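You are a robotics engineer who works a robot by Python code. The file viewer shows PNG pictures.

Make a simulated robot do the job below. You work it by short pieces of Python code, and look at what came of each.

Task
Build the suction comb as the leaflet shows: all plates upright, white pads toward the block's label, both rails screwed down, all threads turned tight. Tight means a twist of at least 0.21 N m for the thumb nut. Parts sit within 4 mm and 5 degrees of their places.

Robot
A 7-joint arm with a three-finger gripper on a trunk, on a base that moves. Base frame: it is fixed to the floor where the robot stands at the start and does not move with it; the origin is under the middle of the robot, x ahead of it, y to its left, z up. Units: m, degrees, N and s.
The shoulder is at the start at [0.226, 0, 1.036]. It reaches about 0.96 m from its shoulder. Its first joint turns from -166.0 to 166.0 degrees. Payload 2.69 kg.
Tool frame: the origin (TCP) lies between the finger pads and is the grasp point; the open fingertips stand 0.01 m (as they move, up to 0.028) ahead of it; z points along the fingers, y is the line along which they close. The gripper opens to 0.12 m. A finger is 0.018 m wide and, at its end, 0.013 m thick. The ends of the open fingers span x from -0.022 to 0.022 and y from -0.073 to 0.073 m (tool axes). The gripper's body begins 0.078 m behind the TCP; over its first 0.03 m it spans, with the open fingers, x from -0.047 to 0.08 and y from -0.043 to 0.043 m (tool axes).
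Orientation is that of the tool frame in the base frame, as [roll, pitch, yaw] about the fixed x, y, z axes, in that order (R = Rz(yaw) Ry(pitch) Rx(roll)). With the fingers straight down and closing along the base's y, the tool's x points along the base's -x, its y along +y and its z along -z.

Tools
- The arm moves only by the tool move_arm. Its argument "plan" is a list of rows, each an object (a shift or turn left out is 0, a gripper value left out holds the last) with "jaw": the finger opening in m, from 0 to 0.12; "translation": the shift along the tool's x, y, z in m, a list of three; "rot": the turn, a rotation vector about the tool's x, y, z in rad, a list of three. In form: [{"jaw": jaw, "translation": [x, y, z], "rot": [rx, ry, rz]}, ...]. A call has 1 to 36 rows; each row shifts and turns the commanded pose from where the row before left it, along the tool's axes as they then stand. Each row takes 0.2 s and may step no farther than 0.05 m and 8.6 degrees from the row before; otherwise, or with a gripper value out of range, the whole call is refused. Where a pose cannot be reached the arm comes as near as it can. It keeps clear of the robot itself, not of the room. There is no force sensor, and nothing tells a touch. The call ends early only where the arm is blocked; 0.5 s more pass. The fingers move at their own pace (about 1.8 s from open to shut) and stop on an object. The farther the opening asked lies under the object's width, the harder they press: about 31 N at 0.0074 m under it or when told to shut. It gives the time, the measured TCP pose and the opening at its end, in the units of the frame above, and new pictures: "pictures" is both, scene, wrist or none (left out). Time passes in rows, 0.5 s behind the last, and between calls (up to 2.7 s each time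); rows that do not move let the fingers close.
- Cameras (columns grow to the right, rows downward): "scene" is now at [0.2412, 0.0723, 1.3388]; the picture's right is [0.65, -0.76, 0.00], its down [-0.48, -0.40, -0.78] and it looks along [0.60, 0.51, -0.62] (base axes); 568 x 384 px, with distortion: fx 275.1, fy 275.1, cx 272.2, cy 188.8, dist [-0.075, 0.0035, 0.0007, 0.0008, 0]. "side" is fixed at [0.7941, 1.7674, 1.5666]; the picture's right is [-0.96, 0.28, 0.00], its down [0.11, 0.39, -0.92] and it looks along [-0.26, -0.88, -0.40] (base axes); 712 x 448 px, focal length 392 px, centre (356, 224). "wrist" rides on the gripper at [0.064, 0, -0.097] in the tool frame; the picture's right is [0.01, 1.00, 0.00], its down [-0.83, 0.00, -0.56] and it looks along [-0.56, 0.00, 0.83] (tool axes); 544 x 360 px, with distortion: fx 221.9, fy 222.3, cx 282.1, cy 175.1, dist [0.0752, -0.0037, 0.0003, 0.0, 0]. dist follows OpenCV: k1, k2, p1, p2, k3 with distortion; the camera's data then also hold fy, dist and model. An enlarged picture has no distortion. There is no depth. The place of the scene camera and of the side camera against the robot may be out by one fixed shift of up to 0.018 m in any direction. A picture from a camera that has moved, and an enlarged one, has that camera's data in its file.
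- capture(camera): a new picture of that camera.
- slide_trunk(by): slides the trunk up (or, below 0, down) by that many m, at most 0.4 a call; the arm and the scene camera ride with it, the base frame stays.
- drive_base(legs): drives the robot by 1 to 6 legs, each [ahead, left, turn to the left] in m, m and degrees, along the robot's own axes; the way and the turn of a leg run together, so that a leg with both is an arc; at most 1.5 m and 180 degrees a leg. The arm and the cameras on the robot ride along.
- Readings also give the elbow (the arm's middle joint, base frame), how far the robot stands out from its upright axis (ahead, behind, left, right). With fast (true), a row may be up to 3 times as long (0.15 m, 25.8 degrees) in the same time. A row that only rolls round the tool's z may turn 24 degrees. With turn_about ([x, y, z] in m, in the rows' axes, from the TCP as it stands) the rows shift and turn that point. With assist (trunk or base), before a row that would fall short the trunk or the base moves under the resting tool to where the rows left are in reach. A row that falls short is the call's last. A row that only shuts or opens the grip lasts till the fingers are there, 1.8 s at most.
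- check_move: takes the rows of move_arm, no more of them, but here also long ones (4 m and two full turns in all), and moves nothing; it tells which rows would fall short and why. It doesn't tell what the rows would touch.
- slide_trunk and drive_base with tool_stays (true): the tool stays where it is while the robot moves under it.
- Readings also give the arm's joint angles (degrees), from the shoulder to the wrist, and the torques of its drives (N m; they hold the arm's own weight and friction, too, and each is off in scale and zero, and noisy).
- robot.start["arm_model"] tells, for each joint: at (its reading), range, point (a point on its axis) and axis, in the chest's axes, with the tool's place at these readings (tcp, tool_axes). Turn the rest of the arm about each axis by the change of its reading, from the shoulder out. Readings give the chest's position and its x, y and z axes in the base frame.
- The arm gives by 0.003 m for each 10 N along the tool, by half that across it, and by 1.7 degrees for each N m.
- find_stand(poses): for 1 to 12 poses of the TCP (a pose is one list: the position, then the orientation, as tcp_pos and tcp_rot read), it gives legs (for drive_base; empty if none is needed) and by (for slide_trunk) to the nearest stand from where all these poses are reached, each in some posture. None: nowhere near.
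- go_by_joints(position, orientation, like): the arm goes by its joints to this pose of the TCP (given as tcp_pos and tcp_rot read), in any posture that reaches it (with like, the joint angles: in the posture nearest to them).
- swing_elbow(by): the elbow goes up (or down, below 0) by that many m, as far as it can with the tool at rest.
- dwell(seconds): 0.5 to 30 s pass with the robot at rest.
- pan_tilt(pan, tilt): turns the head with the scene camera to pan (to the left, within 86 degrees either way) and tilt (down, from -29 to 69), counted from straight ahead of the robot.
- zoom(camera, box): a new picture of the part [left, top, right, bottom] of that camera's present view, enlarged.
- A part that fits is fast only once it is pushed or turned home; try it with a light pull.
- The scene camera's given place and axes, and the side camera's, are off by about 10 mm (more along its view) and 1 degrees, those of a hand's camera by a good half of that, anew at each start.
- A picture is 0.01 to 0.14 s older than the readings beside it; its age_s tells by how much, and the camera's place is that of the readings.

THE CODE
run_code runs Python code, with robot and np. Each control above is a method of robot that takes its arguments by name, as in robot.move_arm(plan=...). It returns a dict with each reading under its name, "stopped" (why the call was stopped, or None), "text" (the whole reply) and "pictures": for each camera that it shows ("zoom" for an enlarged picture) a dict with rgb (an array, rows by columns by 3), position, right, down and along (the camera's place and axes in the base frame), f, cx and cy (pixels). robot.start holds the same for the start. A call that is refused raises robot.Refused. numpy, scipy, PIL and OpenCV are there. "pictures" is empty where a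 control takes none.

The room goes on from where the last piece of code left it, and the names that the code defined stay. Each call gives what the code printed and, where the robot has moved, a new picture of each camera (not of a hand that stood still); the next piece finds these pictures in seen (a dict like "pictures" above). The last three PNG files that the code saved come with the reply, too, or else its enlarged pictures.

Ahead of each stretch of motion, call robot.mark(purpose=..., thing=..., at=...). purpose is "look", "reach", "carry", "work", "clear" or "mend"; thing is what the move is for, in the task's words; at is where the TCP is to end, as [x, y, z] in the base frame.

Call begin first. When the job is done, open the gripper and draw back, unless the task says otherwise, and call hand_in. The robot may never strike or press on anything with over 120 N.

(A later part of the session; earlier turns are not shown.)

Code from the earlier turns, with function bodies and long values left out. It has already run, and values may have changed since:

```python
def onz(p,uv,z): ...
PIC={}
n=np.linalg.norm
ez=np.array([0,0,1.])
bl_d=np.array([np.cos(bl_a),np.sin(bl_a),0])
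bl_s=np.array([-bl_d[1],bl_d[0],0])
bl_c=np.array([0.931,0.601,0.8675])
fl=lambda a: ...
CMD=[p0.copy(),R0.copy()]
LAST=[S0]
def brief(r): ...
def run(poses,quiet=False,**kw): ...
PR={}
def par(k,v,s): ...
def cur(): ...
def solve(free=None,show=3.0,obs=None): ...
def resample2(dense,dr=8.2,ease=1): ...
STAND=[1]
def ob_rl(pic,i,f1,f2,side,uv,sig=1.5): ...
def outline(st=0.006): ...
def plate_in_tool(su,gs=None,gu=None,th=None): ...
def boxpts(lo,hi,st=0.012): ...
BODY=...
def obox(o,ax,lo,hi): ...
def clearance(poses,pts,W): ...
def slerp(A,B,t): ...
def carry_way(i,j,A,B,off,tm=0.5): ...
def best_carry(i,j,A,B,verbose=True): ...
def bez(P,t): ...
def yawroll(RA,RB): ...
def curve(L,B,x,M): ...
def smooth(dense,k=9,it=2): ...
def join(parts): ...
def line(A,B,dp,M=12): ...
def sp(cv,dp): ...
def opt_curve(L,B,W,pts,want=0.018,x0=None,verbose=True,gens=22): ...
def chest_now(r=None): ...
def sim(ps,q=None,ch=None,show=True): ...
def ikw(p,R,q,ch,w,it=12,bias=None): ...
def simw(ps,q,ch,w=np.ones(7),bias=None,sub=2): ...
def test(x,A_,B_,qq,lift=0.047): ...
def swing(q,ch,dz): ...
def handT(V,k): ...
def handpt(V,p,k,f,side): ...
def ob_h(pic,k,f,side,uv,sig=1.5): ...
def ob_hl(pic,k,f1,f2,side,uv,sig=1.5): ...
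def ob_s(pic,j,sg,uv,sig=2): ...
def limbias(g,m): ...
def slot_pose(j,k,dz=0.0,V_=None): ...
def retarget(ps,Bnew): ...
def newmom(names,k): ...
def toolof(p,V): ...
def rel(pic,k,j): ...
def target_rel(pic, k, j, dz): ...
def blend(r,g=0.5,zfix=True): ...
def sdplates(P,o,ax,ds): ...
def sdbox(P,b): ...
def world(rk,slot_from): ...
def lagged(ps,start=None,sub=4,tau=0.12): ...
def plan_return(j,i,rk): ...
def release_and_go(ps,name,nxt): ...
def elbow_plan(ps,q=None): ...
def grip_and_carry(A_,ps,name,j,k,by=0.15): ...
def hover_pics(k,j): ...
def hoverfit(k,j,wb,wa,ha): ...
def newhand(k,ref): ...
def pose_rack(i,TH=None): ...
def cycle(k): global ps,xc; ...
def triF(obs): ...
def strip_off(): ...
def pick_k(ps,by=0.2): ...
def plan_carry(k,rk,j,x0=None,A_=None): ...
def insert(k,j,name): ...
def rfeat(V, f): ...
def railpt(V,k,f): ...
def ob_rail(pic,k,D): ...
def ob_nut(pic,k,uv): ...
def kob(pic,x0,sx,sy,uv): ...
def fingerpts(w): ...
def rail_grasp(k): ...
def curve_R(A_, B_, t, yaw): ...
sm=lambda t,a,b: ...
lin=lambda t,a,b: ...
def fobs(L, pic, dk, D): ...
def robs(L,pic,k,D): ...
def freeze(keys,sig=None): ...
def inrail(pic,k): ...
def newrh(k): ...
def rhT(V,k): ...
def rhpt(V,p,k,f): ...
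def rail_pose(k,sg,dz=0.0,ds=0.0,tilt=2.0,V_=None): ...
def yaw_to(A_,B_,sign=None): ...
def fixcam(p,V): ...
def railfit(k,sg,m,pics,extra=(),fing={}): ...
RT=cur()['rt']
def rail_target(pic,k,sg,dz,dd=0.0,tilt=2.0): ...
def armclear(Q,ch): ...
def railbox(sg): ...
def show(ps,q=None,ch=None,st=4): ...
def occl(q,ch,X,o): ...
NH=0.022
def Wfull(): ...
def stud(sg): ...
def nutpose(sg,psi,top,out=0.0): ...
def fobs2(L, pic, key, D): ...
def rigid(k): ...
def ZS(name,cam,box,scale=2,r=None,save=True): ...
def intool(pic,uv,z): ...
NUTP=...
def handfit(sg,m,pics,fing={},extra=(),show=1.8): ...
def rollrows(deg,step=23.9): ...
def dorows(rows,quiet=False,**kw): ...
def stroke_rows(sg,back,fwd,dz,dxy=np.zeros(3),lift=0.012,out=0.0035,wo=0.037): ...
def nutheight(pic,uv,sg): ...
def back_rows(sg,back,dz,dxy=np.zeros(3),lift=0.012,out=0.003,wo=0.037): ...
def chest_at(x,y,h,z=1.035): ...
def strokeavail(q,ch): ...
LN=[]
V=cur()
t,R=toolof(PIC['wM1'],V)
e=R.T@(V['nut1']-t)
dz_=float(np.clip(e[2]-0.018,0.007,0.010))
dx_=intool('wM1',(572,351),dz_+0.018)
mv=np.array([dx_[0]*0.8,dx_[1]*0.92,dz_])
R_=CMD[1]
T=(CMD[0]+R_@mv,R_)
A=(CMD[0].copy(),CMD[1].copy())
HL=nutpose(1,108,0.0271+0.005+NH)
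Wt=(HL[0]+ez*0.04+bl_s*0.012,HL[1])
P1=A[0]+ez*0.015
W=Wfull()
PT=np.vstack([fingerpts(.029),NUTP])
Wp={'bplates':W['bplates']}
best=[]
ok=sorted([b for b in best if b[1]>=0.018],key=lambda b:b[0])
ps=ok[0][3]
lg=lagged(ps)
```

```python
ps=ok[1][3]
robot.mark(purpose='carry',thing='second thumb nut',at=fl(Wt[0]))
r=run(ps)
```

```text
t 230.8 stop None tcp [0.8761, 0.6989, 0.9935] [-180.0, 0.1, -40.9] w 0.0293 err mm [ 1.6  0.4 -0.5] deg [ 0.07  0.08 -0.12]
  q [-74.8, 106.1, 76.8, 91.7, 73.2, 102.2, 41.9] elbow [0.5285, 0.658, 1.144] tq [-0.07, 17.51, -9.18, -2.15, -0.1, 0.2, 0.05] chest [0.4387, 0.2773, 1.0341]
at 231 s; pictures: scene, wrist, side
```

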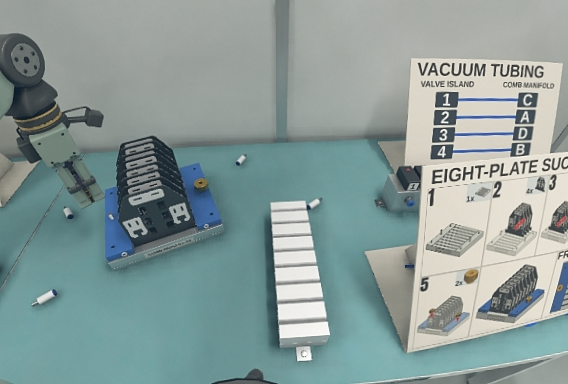

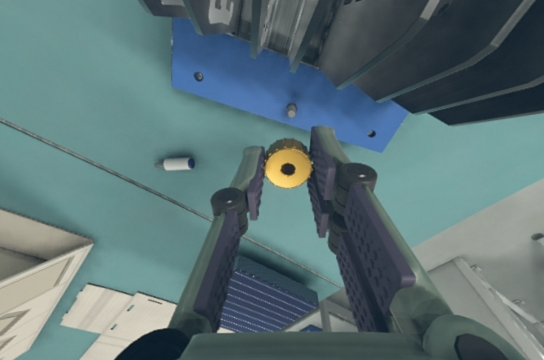

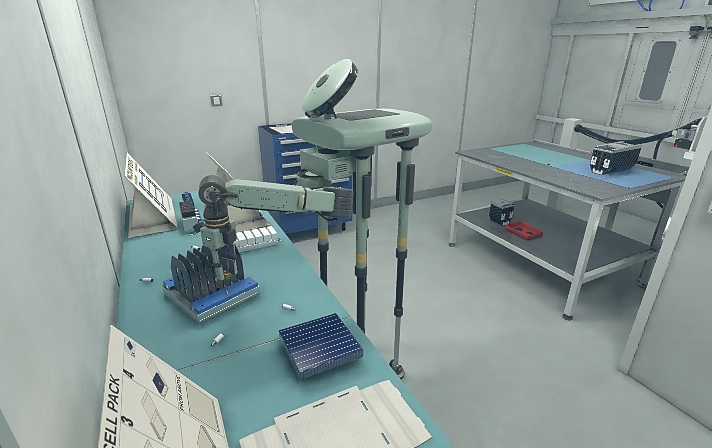

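```python
robot.mark(purpose='carry',thing='second thumb nut',at=fl(CMD[0]))
r=robot.drive_base(legs=[[0.108,0.465,0.0]],tool_stays=True);LAST[0]=r;STAND[0]=3
print(r['text'][:900]);brief(r)
```

```text
time: 240.7
tcp_pos: [0.8757, 0.7008, 0.9925]
tcp_rot: [179.9, -0.2, -40.9]
width: 0.0293
joint angles: [-29.8, 120.9, 79.9, 110.8, 57.6, 87.4, -20.6]
joint torques: [-0.1, 13.07, -7.72, -4.03, 0.05, 0.0, 0.04]
elbow: [0.6797, 1.0053, 1.2258]
trunk travel left (down, up): [-0.612, 0.001]
robot x, y, heading: [0.2497, 0.703, 21.4]
stands out: [0.632, 0.306, 0.306, 0.315]
chest position: [0.3669, 0.7497, 1.0351]
chest axes: [[0.9297, 0.3683, 0.0001], [-0.3683, 0.9297, -0.0001], [-0.0001, 0.0, 1.0]]
head pan, tilt: [-13.9, 45.0]
t 240.7 stop None tcp [0.8757, 0.7008, 0.9925] [179.9, -0.2, -40.9] w 0.0293 err mm [ 1.2  2.3 -1.5] deg [-0.21 -0.09 -0.12]
  q [-29.8, 120.9, 79.9, 110.8, 57.6, 87.4, -20.6] elbow [0.6797, 1.0053, 1.2258] tq [-0.1, 13.07, -7.72, -4.03, 0.05, 0.0, 0.04] chest [0.3669, 0.7497, 1.0351]
at 241 s; pictures: scene, wrist, side
```

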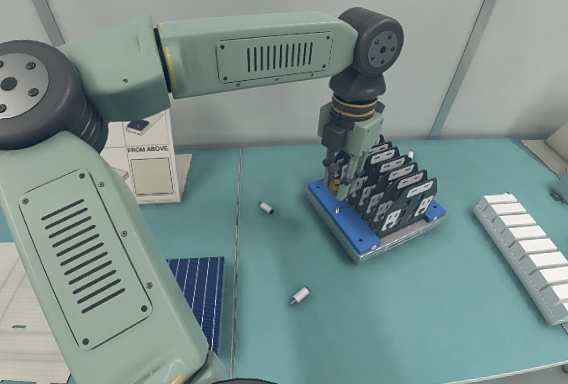

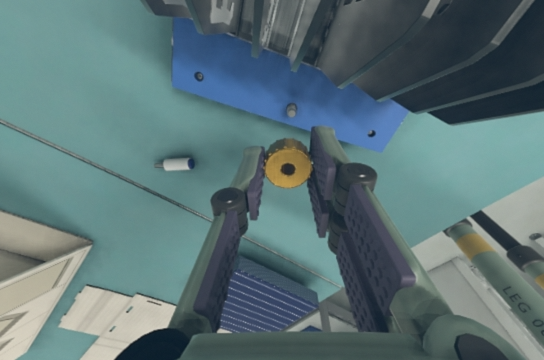

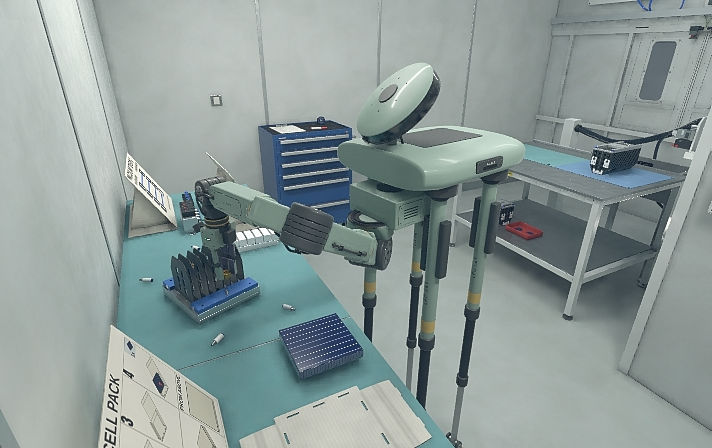

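```python
ZS('wL1','wrist',[150,0,430,200],2.2);ZS('sL1','side',[180,245,270,325],2);ZS('hL1','scene',[295,150,405,270],2)
```

```text
at 241 s; pictures: wL1.png, sL1.png, hL1.png
```

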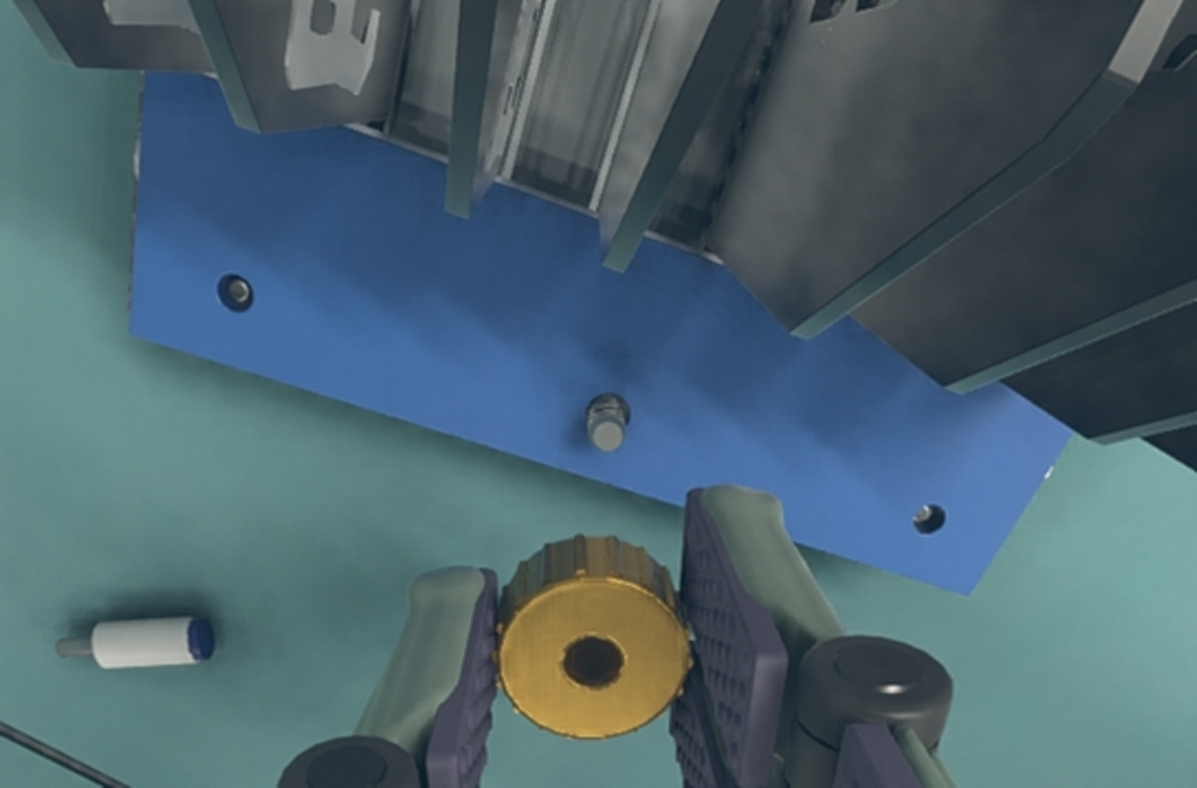

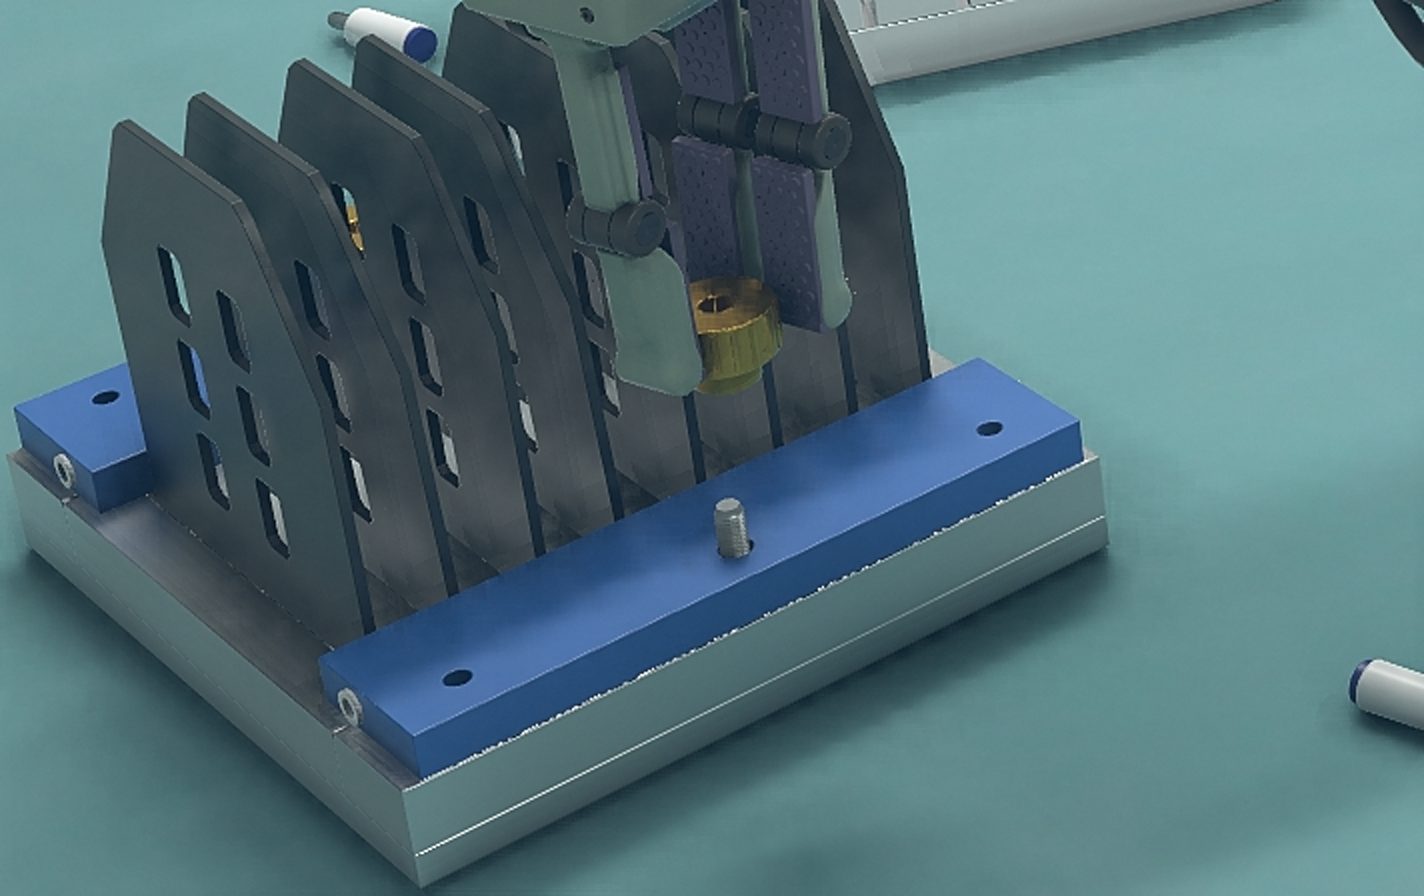

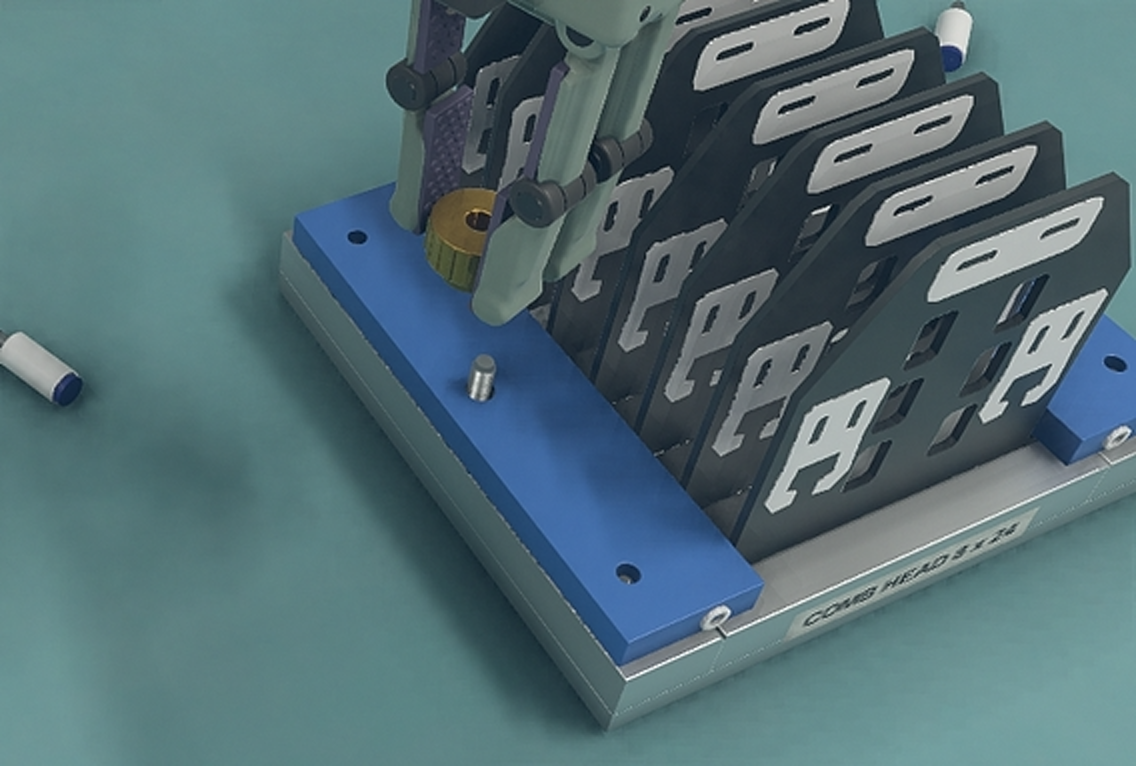

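```python
par('st3',list(cur()['st2']),np.array([.003,.003,.001,.003]))
PR['railL'][2][:]=[.0006,.0006,.0004,.004]
t,R,S=handfit(1,'L1',{'wL1':{'hR':(236,292),'hL':(929,519),'oR':(131,334),'oL':(969,596),('oL','iL'):(1072,434),'sL':(607,434)},
 'sL1':{'hR':(457,678),'hL':(989,428),'oR':(415,735),'iR':(319,659),'oL':(1080,421),'iL':(980,358),'oRb':(422,777),'oLb':(1083,460),'sL':(729,505),'cBL':(403,791),'cFL':(1100,457),'bBL':(421,887),'bFL':(1108,543)},
 'hL1':{'hR':(357,237),'hL':(628,573),'oR':(295,213),'oL':(626,640),'iL':(764,580),'oLb':(619,665),'sL':(484,362),'cFL':(625,681),'bFL':(609,728),'cBL':(281,235)}},
 fing={'sL1':[('k',0,-1,-1,(648,226)),('k',-0.013,-1,1,(835,140))],'hL1':[('k',0,-1,-1,(403,88)),('k',-0.013,-1,1,(534,207))]},extra=['railL','st3'])
X,e_=triF([('wL1',(593,661)),('sL1',(715,303)),('hL1',(479,220))]);NT=R.T@(X-t);print('nut in tool',NT*1000,e_)
X,e_=triF([('wL1',(607,434)),('sL1',(729,505)),('hL1',(484,362))]);print('stud tri',(X-S)*1000,e_,R.T@(X-t)*1000)
print('true-cmd',(t-CMD[0])*1000)
```

```text
rms 0.76
  out hL1 bFL [609. 728.] [-3.1  3.4]
  out hL1 cBL [281. 235.] [ 2.6 -3.5]
railL [ 880.6  687.8  895.6 2114.2] +- [0.2 0.3 0.3 1.7]
st3 [-1.7  0.4  0.6 -0.4] +- [1.3 1.5 0.7 1.7]
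mtL1 [ 1.  -1.2  1.5  1.5  1.6  0.9] +- [0.7 0.6 0.7 2.3 2.3 2.1]
mhL1 [ 0.5  0.5 -0.1] +- [1.  0.9 0.9]
msL1 [ 0.1  0.1 -0.1] +- [0.2 0.6 0.4]
stud top in tool [11.41  4.96 85.57] tilt [ 0.12 -0.    0.  ]
nut in tool [-0.4405 -0.2344 16.6023] [0.0004, 0.0002, 0.0004]
stud tri [0.044  0.0332 0.0749] [0.0003, 0.0003, 0.0002] [11.4187  4.9031 85.4936]
true-cmd [0.848  1.1212 0.596 ]
at 241 s; pictures: none, as the robot has not moved
```

```python
freeze(['railL','st3'])
R_=CMD[1];c0=CMD[0].copy();lat=R_@np.array([0.0117,0.0048,0]);dzz=0.0435
ps=[(c0+lat*a_-ez*dzz*b_,R_) for a_,b_ in((.3,.15),(.72,.42),(.96,.7),(1,.9),(1,1))]
robot.mark(purpose='carry',thing='second thumb nut',at=fl(ps[-1][0]))
r=run(ps)
ZS('wL2','wrist',[160,60,410,270],2);ZS('sL2','side',[200,262,255,308],1.5);ZS('hL2','scene',[310,170,370,230],1.6)
```

```text
t 242.1 stop None tcp [0.8795, 0.6873, 0.9499] [179.9, -0.1, -40.9] w 0.0293 err mm [-0.7  0.1 -0.6] deg [-0.14 -0.01 -0.12]
  q [-25.3, 108.6, 78.9, 112.9, 68.4, 92.3, -27.4] elbow [0.7154, 1.0087, 1.1569] tq [-0.55, 13.76, -8.91, -2.49, -0.03, -0.02, 0.1] chest [0.3671, 0.7497, 1.0355]
at 242 s; pictures: scene, wrist, side, wL2.png, sL2.png, hL2.png
```

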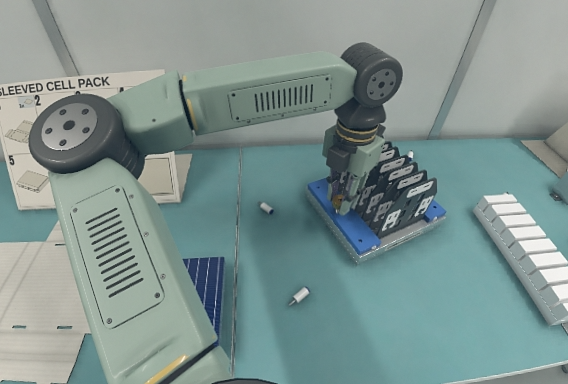

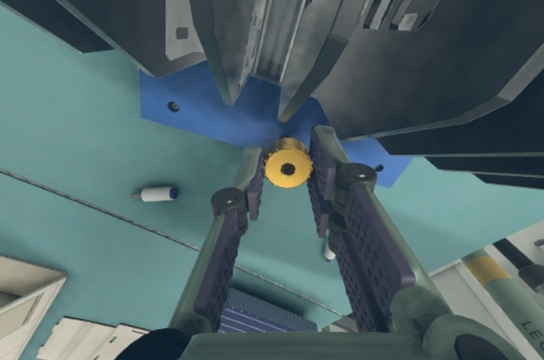

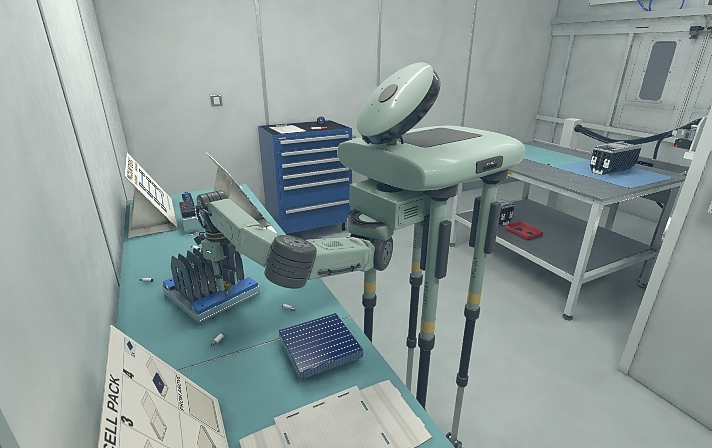

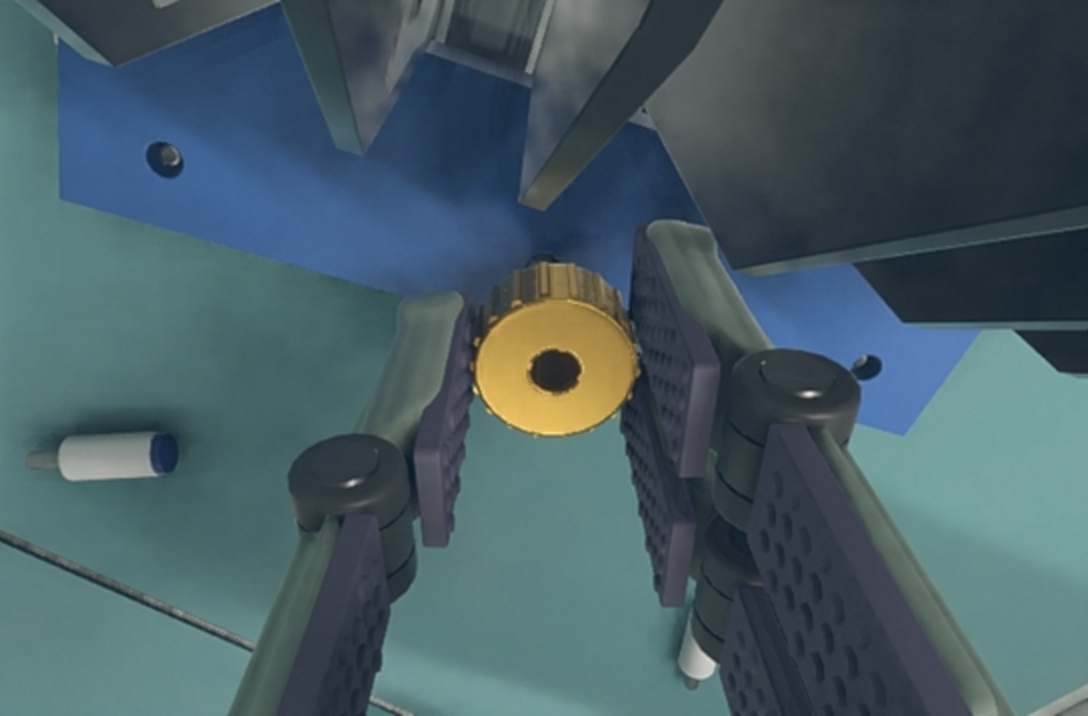

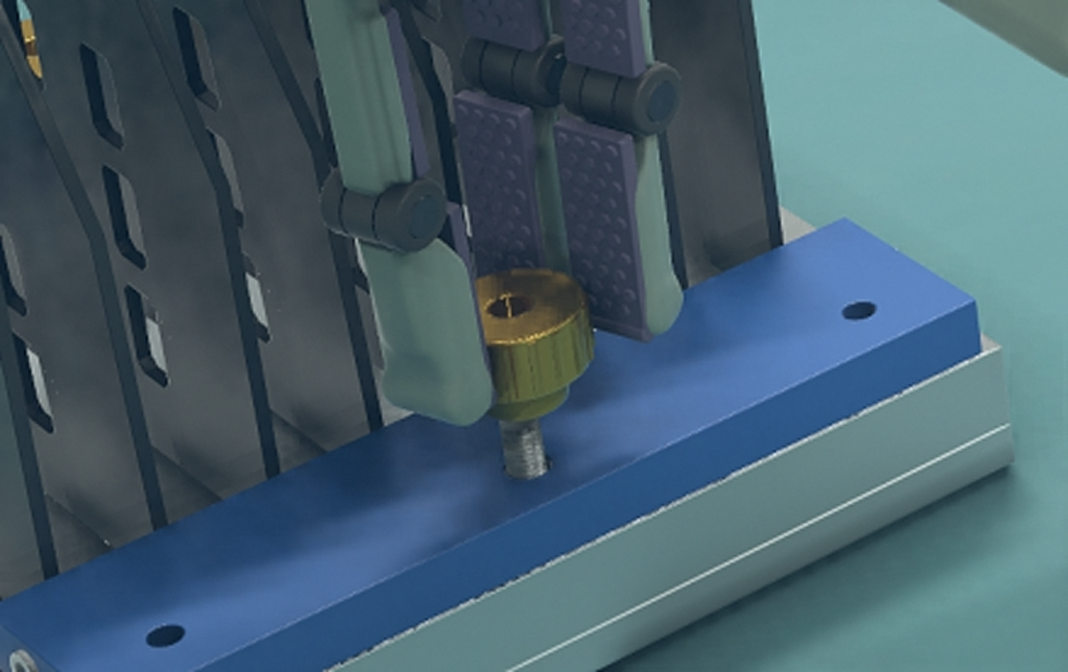

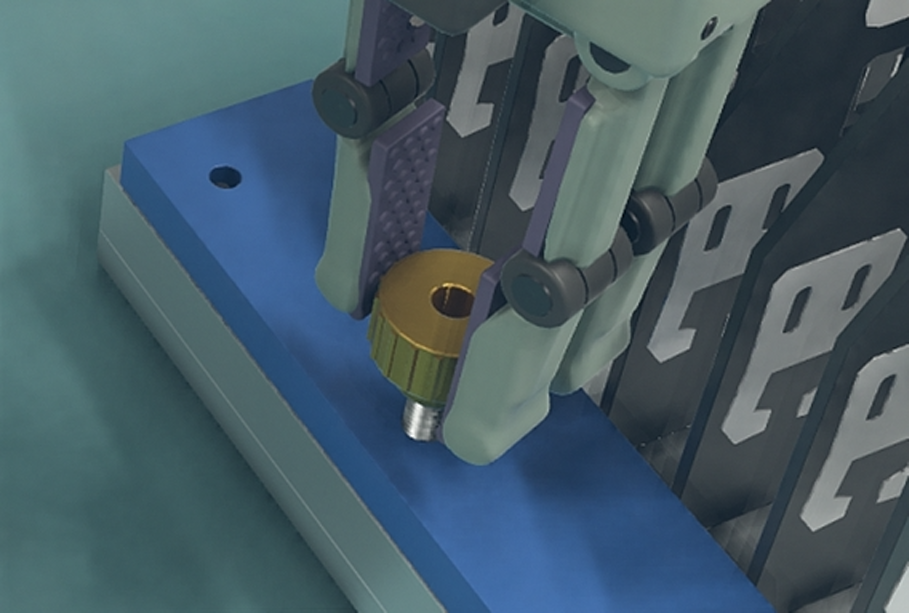

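```python
t,R,S=handfit(1,'L2',{'wL2':{'hR':(164,160),'hL':(865,367),'oR':(59,199),'oL':(904,436),('oL','iL'):(979,332),('oL','oR'):(395,293)},
 'sL2':{'hR':(165,635),'hL':(859,310),'oL':(975,300),'iL':(846,218),'oLb':(980,352),'cFL':(1001,347)},
 'hL2':{'hR':(225,177),'oR':(125,141),'oRb':(121,183)}},
 fing={'sL2':[('k',0,-1,-1,(423,216)),('k',-0.013,-1,1,(661,99))],'hL2':[('k',0,-1,-1,(339,105)),('k',-0.013,-1,1,(532,297))]})
X,e_=triF([('wL2',(555,370)),('sL2',(508,306)),('hL2',(453,301))]);NT=R.T@(X-t);print('nut in tool',NT*1000,e_,'stud-nut',R.T@(S-X)*1000,(S-X)*1000)
print('true-cmd',(t-CMD[0])*1000)
```

```text
rms 0.65
mtL2 [1.5 0.2 0.  0.3 3.2 0.1] +- [0.2 0.2 0.2 2.4 2.5 1.8]
mhL2 [0.5 0.2 0.4] +- [0.8 0.3 0.7]
msL2 [-0.   0.3 -0.1] +- [0.1 0.6 0.4]
stud top in tool [ 0.37 -1.47 41.44] tilt [ 0.13 -0.17  0.  ]
nut in tool [-0.2845 -0.138  16.4357] [0.0002, 0.0001, 0.0003] stud-nut [ 0.6549 -1.3319 25.0027] [  1.2925   0.5224 -25.0079]
true-cmd [-0.619   0.2306 -0.0058]
at 242 s; pictures: none, as the robot has not moved
```

```python
R_=CMD[1];c=CMD[0]+R_@np.array([0.00055,-0.0012,0])
robot.mark(purpose='carry',thing='second thumb nut',at=fl(c-ez*0.012))
r=run([(c-ez*z_,R_) for z_ in(.0008,.003,.006,.009,.012)])
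ZS('wL3','wrist',[160,60,410,270],2);ZS('sL3','side',[200,262,255,308],1.5);ZS('wL3b','wrist',[255,135,320,195],1.5)
```

```text
t 243.5 stop None tcp [0.8813, 0.689, 0.9387] [179.9, -0.1, -40.9] w 0.0293 err mm [-0.1  1.2  0.2] deg [-0.14 -0.01 -0.12]
  q [-25.3, 107.9, 80.1, 113.3, 69.5, 91.4, -27.4] elbow [0.7193, 1.0157, 1.1531] tq [-1.42, 13.77, -8.79, -3.1, 0.35, 0.17, 0.17] chest [0.3671, 0.7495, 1.0355]
at 243 s; pictures: scene, wrist, side, wL3.png, sL3.png, wL3b.png
```

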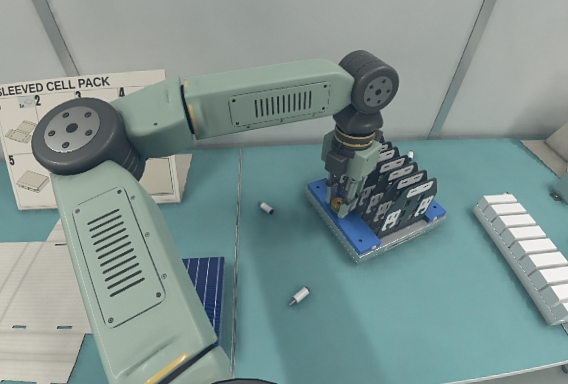

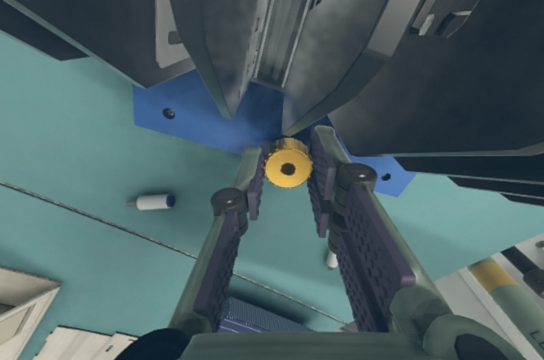

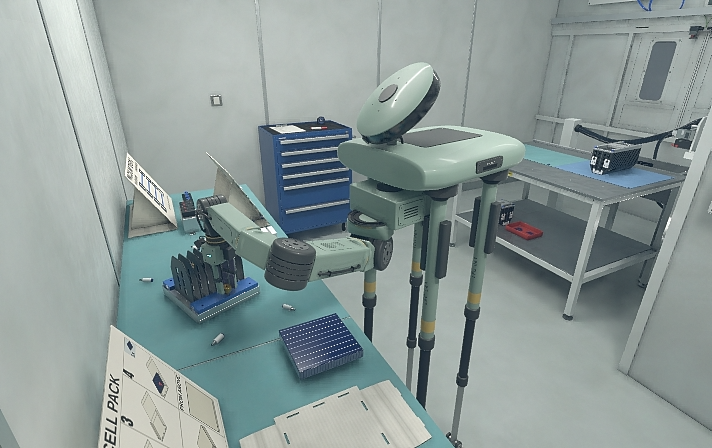

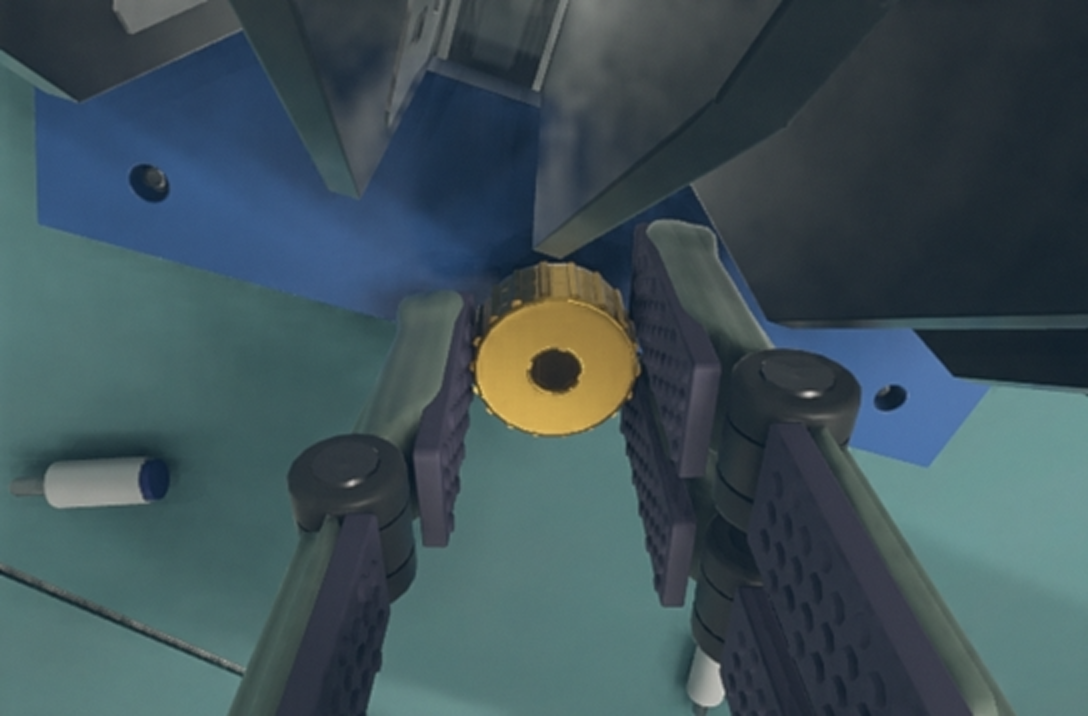

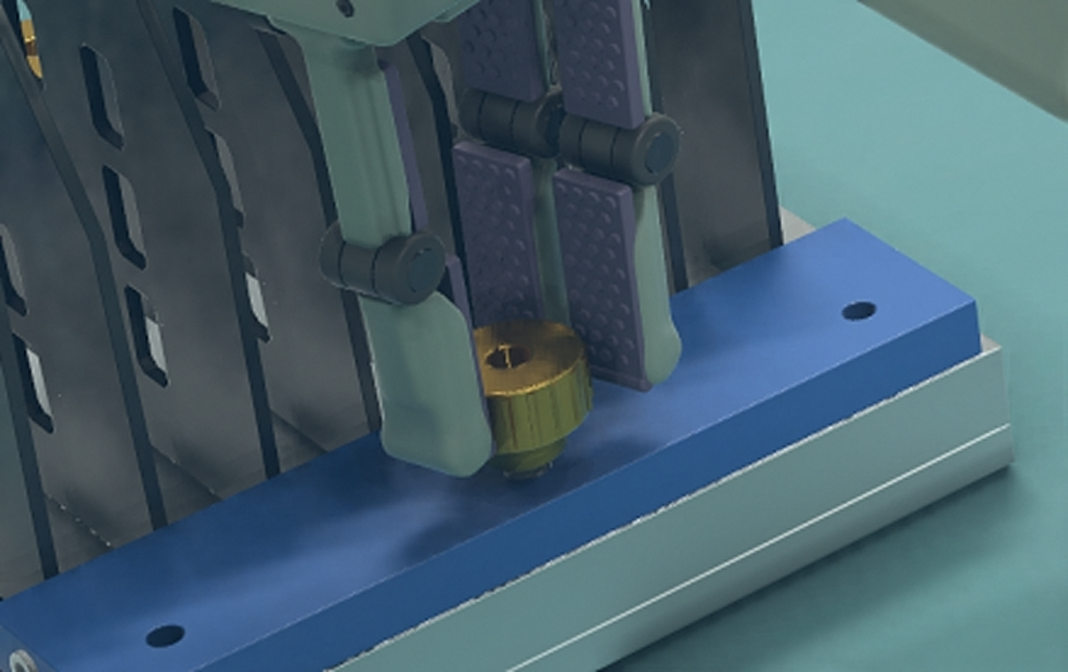

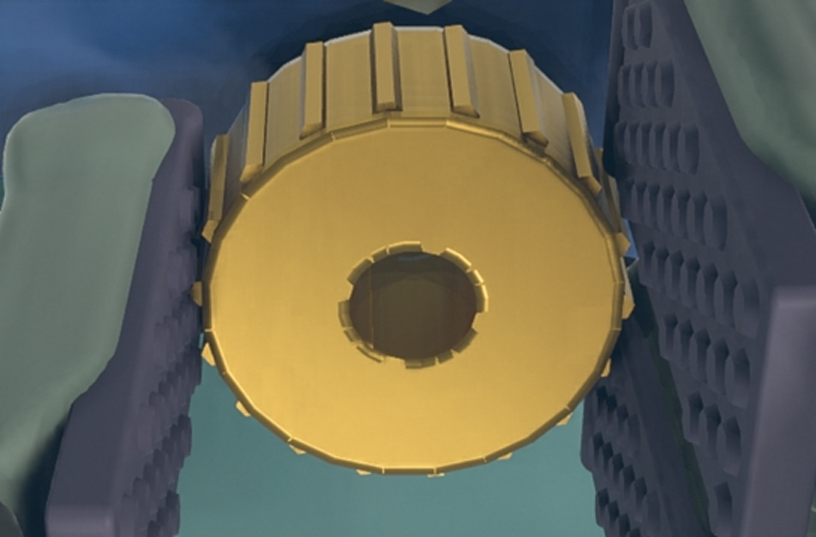

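```python
t,R,S=handfit(1,'L3',{'wL3':{'hR':(149,183),'hL':(890,397),'oR':(38,224),'oL':(929,466),('oL','iL'):(989,388),('oL','oR'):(395,321)},
 'sL3':{'hR':(165,635),'hL':(859,310),'oL':(975,300),'iL':(846,218),'oLb':(980,352),'cFL':(1001,347)}},
 fing={'sL3':[('k',0,-1,-1,(422,269)),('k',-0.013,-1,1,(659,151))]})
X,e_=triF([('wL3',(555,370)),('sL3',(506,356))]);print('nut in tool',R.T@(X-t)*1000,e_,'nut top',(X-stud(1))*1000)
print('true-cmd',(t-CMD[0])*1000)
c_=fixcam(PIC['wL3'],cur())
for j,uv in((4,(360,198)),(3,(558,258))):
    Y=onz(c_,uv,bl_c[2]+0.082);print(j,np.round([(Y-bl_c)@bl_d*1000,(Y-bl_c)@bl_s*1000],1))
c_=fixcam(PIC['wN8'],cur())
for j,uv in((3,(362,184)),(4,(585,253))):
    Y=onz(c_,uv,bl_c[2]+0.082);print(j,np.round([(Y-bl_c)@bl_d*1000,(Y-bl_c)@bl_s*1000],1))
print(LAST[0]["joints allow a turn about the tool's z of"])
for a_ in(190,196,202):
    cm=robot.check_move(plan=rollrows(a_));print(a_,cm['text'][:300])
```

```text
rms 0.73
  out sL3 k-0.013-1 [659. 151.] [5.5 0.3]
mtL3 [ 1.2 -0.8 -0.4 -0.   3.2 -0.7] +- [0.2 0.2 0.2 2.7 2.7 1.8]
mhL3 [ 0. -0. -0.] +- [1. 1. 1.]
msL3 [-0.   0.3 -0.1] +- [0.1 0.6 0.4]
stud top in tool [-0.26  0.06 29.81] tilt [ 0.14 -0.18  0.  ]
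nut in tool [ 0.1596 -0.0806 16.0716] [0.0002, 0.0002] nut top [ 0.4602 -0.142  40.7916]
true-cmd [-0.3687  0.407   0.3635]
4 [34.6 62.1]
3 [13.8 62.2]
3 [-34.3 -61.4]
4 [-10.4 -61.5]
[200.0, -150.0]
190 every row is in reach
196 every row is in reach
202 every row is in reach
at 243 s; pictures: scene, wrist, side
```

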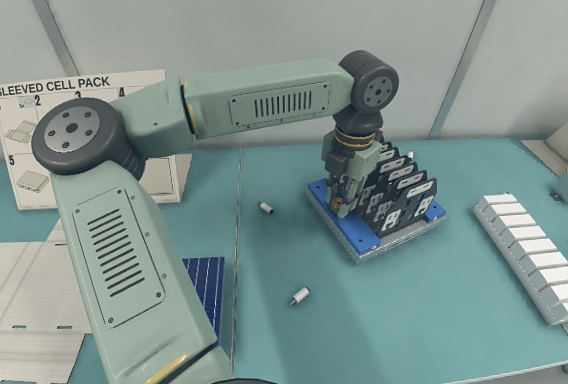

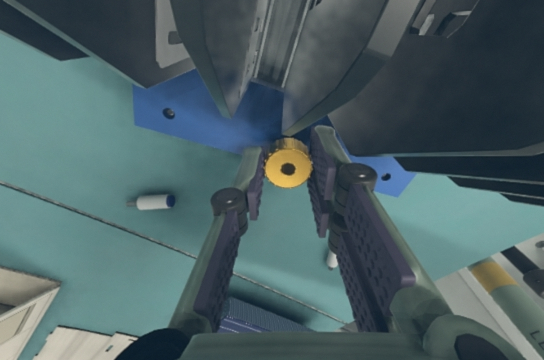

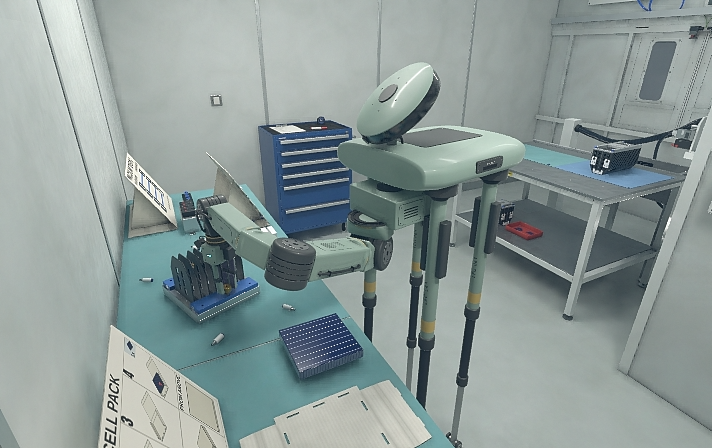

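```python
robot.mark(purpose='work',thing='second thumb nut',at=fl(CMD[0]))
r=dorows([{'translation':[0.0,0.0,0.001]}]+rollrows(191))
ZS('wL4','wrist',[140,60,450,270],2);ZS('sL4','side',[200,262,255,308],1.5);ZS('wL4b','wrist',[255,135,320,195],1.5)
```

```text
t 245.6 stop None tcp [0.8794, 0.6891, 0.9377] [-179.6, -0.1, 128.2] w 0.0293 err mm [-2.   1.3  0.2] deg [-0.17  0.38 -0.02]
  q [-22.9, 97.8, 74.1, 113.4, 75.9, 101.3, 160.4] elbow [0.7389, 1.0107, 1.0919] tq [-1.31, 14.58, -8.66, -3.46, 2.07, -0.56, 0.15] chest [0.3673, 0.7491, 1.0363]
at 246 s; pictures: scene, wrist, side, wL4.png, sL4.png, wL4b.png
```

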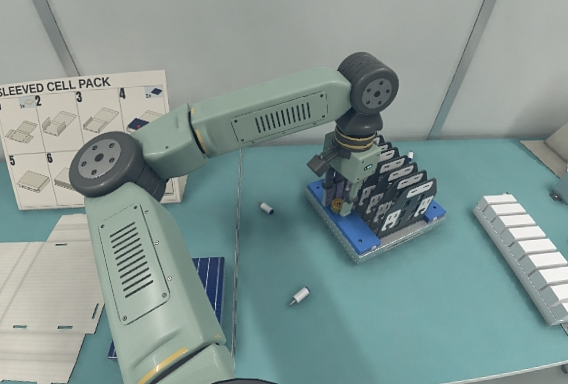

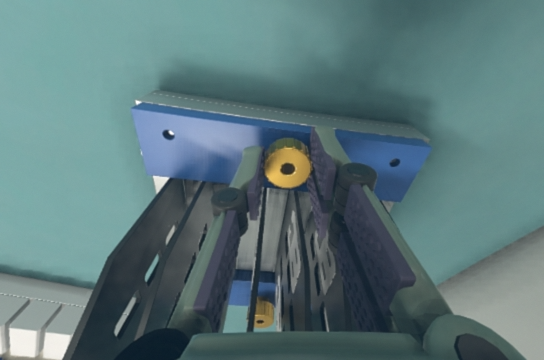

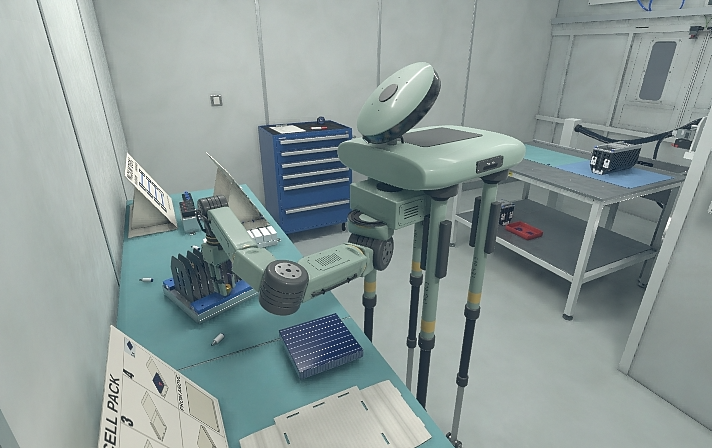

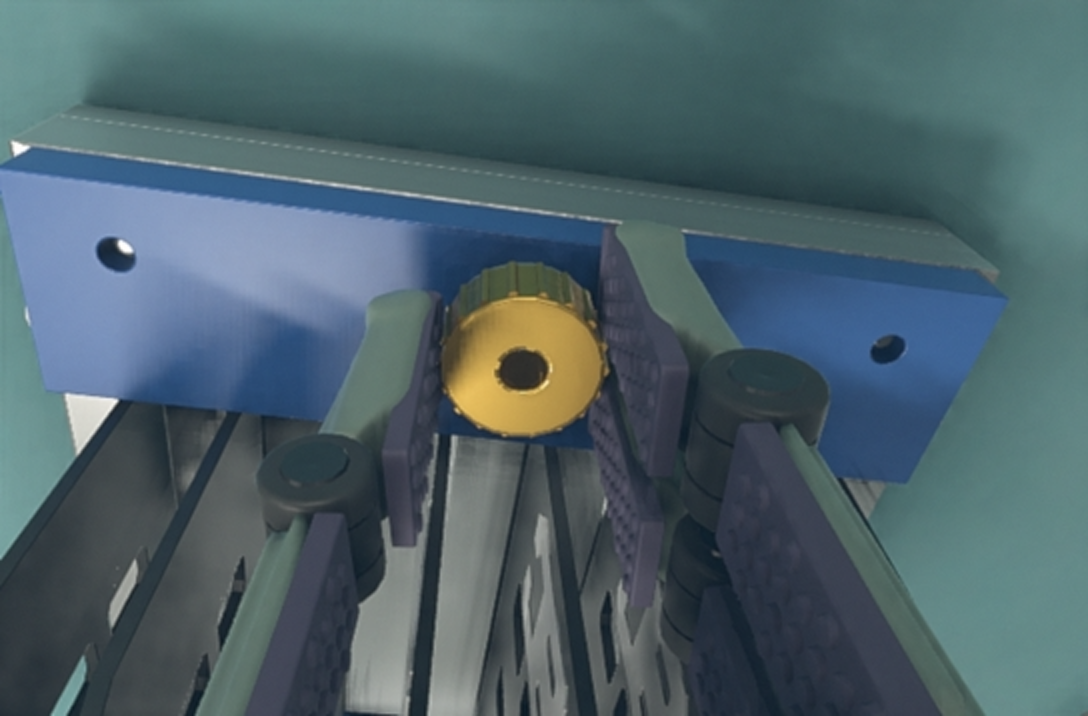

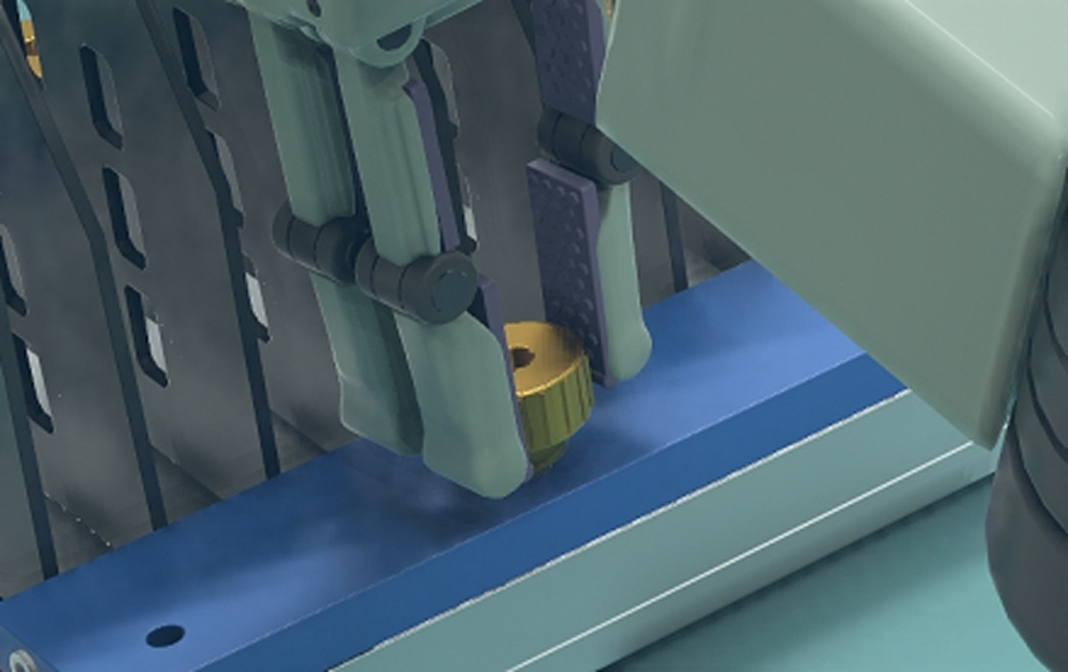

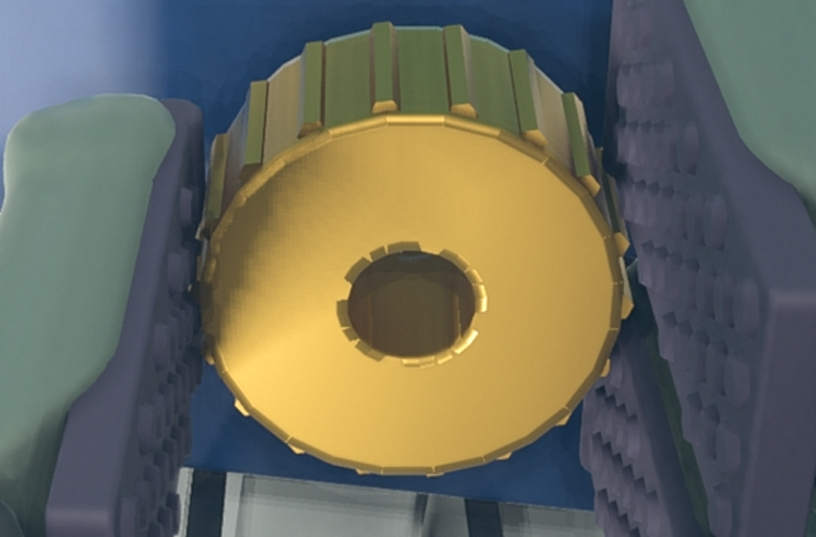

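```python
t,R,S=handfit(1,'L4',{'wL4':{'hL':(115,254),'hR':(887,348),'oR':(1008,297),'iR':(905,483),'iL':(47,390),'oLb':(34,147),'oRb':(979,274)},'sL4':{'hR':(165,635)}},fing={'sL4':[('k',0.013,1,1,(451,292))]})
X,e_=triF([('wL4',(523,369)),('sL4',(512,356))]);print('nut in tool',R.T@(X-t)*1000,e_,'nut top',(X-stud(1))*1000)
print('true-cmd',(t-CMD[0])*1000,'true-stud',(t-stud(1))*1000)
ZS('hL4','scene',[322,188,352,218],1.3)
```

```text
rms 1.13
  out wL4 railLoRb [979. 274.] [-3.4 -3.4]
  out sL4 k0.0131 [451. 292.] [-6.5  0.6]
mtL4 [ 2.9 -0.3 -0.1 -0.1 -2.  10.3] +- [0.3 0.2 0.2 2.6 2.7 1.9]
mhL4 [ 0. -0.  0.] +- [1. 1. 1.]
msL4 [0.1 0.1 0.1] +- [0.2 0.6 0.4]
stud top in tool [-0.38 -0.31 29.15] tilt [ 0.18 -0.26  0.  ]
nut in tool [ 0.5646 -0.0146 15.2889] [0.0001, 0.0001] nut top [-0.2928  0.9584 40.9123]
true-cmd [-0.5631  1.0392  0.7006] true-stud [ 0.1416  0.5742 56.2006]
at 246 s; pictures: hL4.png
```

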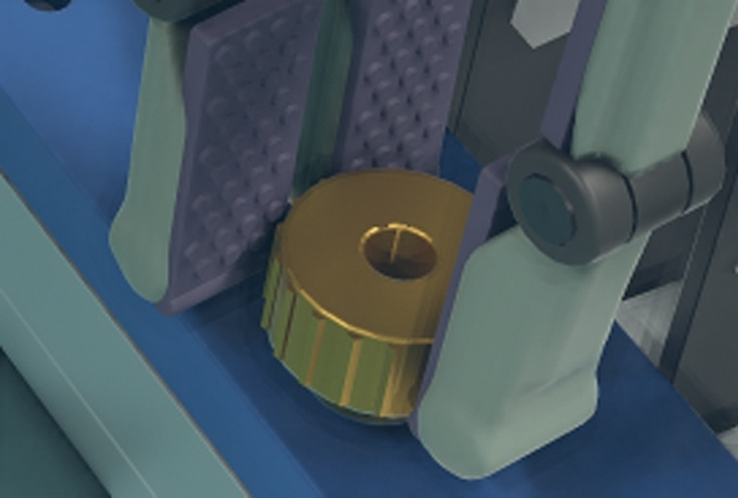

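```python
rows=back_rows(1,191,-0.0008,dxy=np.array([-0.0002,0.0005,0]))+[{'jaw':0.0235}]+rollrows(191)
robot.mark(purpose='work',thing='second thumb nut',at=fl(CMD[0]))
r=dorows(rows)
ZS('wL5','wrist',[140,60,450,270],2);ZS('hL5','scene',[322,188,352,218],1.3);ZS('wL5b','wrist',[255,135,320,195],1.5)
```

```text
t 250.9 stop None tcp [0.8796, 0.689, 0.9376] [-179.5, -0.1, 128.2] w 0.0293 err mm [-1.6  0.7 -0.7] deg [-0.23  0.45 -0.01]
  q [-23.0, 98.2, 74.1, 113.2, 75.4, 101.0, 160.5] elbow [0.7356, 1.0128, 1.0959] tq [-1.55, 14.89, -8.73, -2.54, 1.35, 0.23, 0.14] chest [0.3676, 0.7494, 1.0343]
at 251 s; pictures: scene, wrist, side, wL5.png, hL5.png, wL5b.png
```

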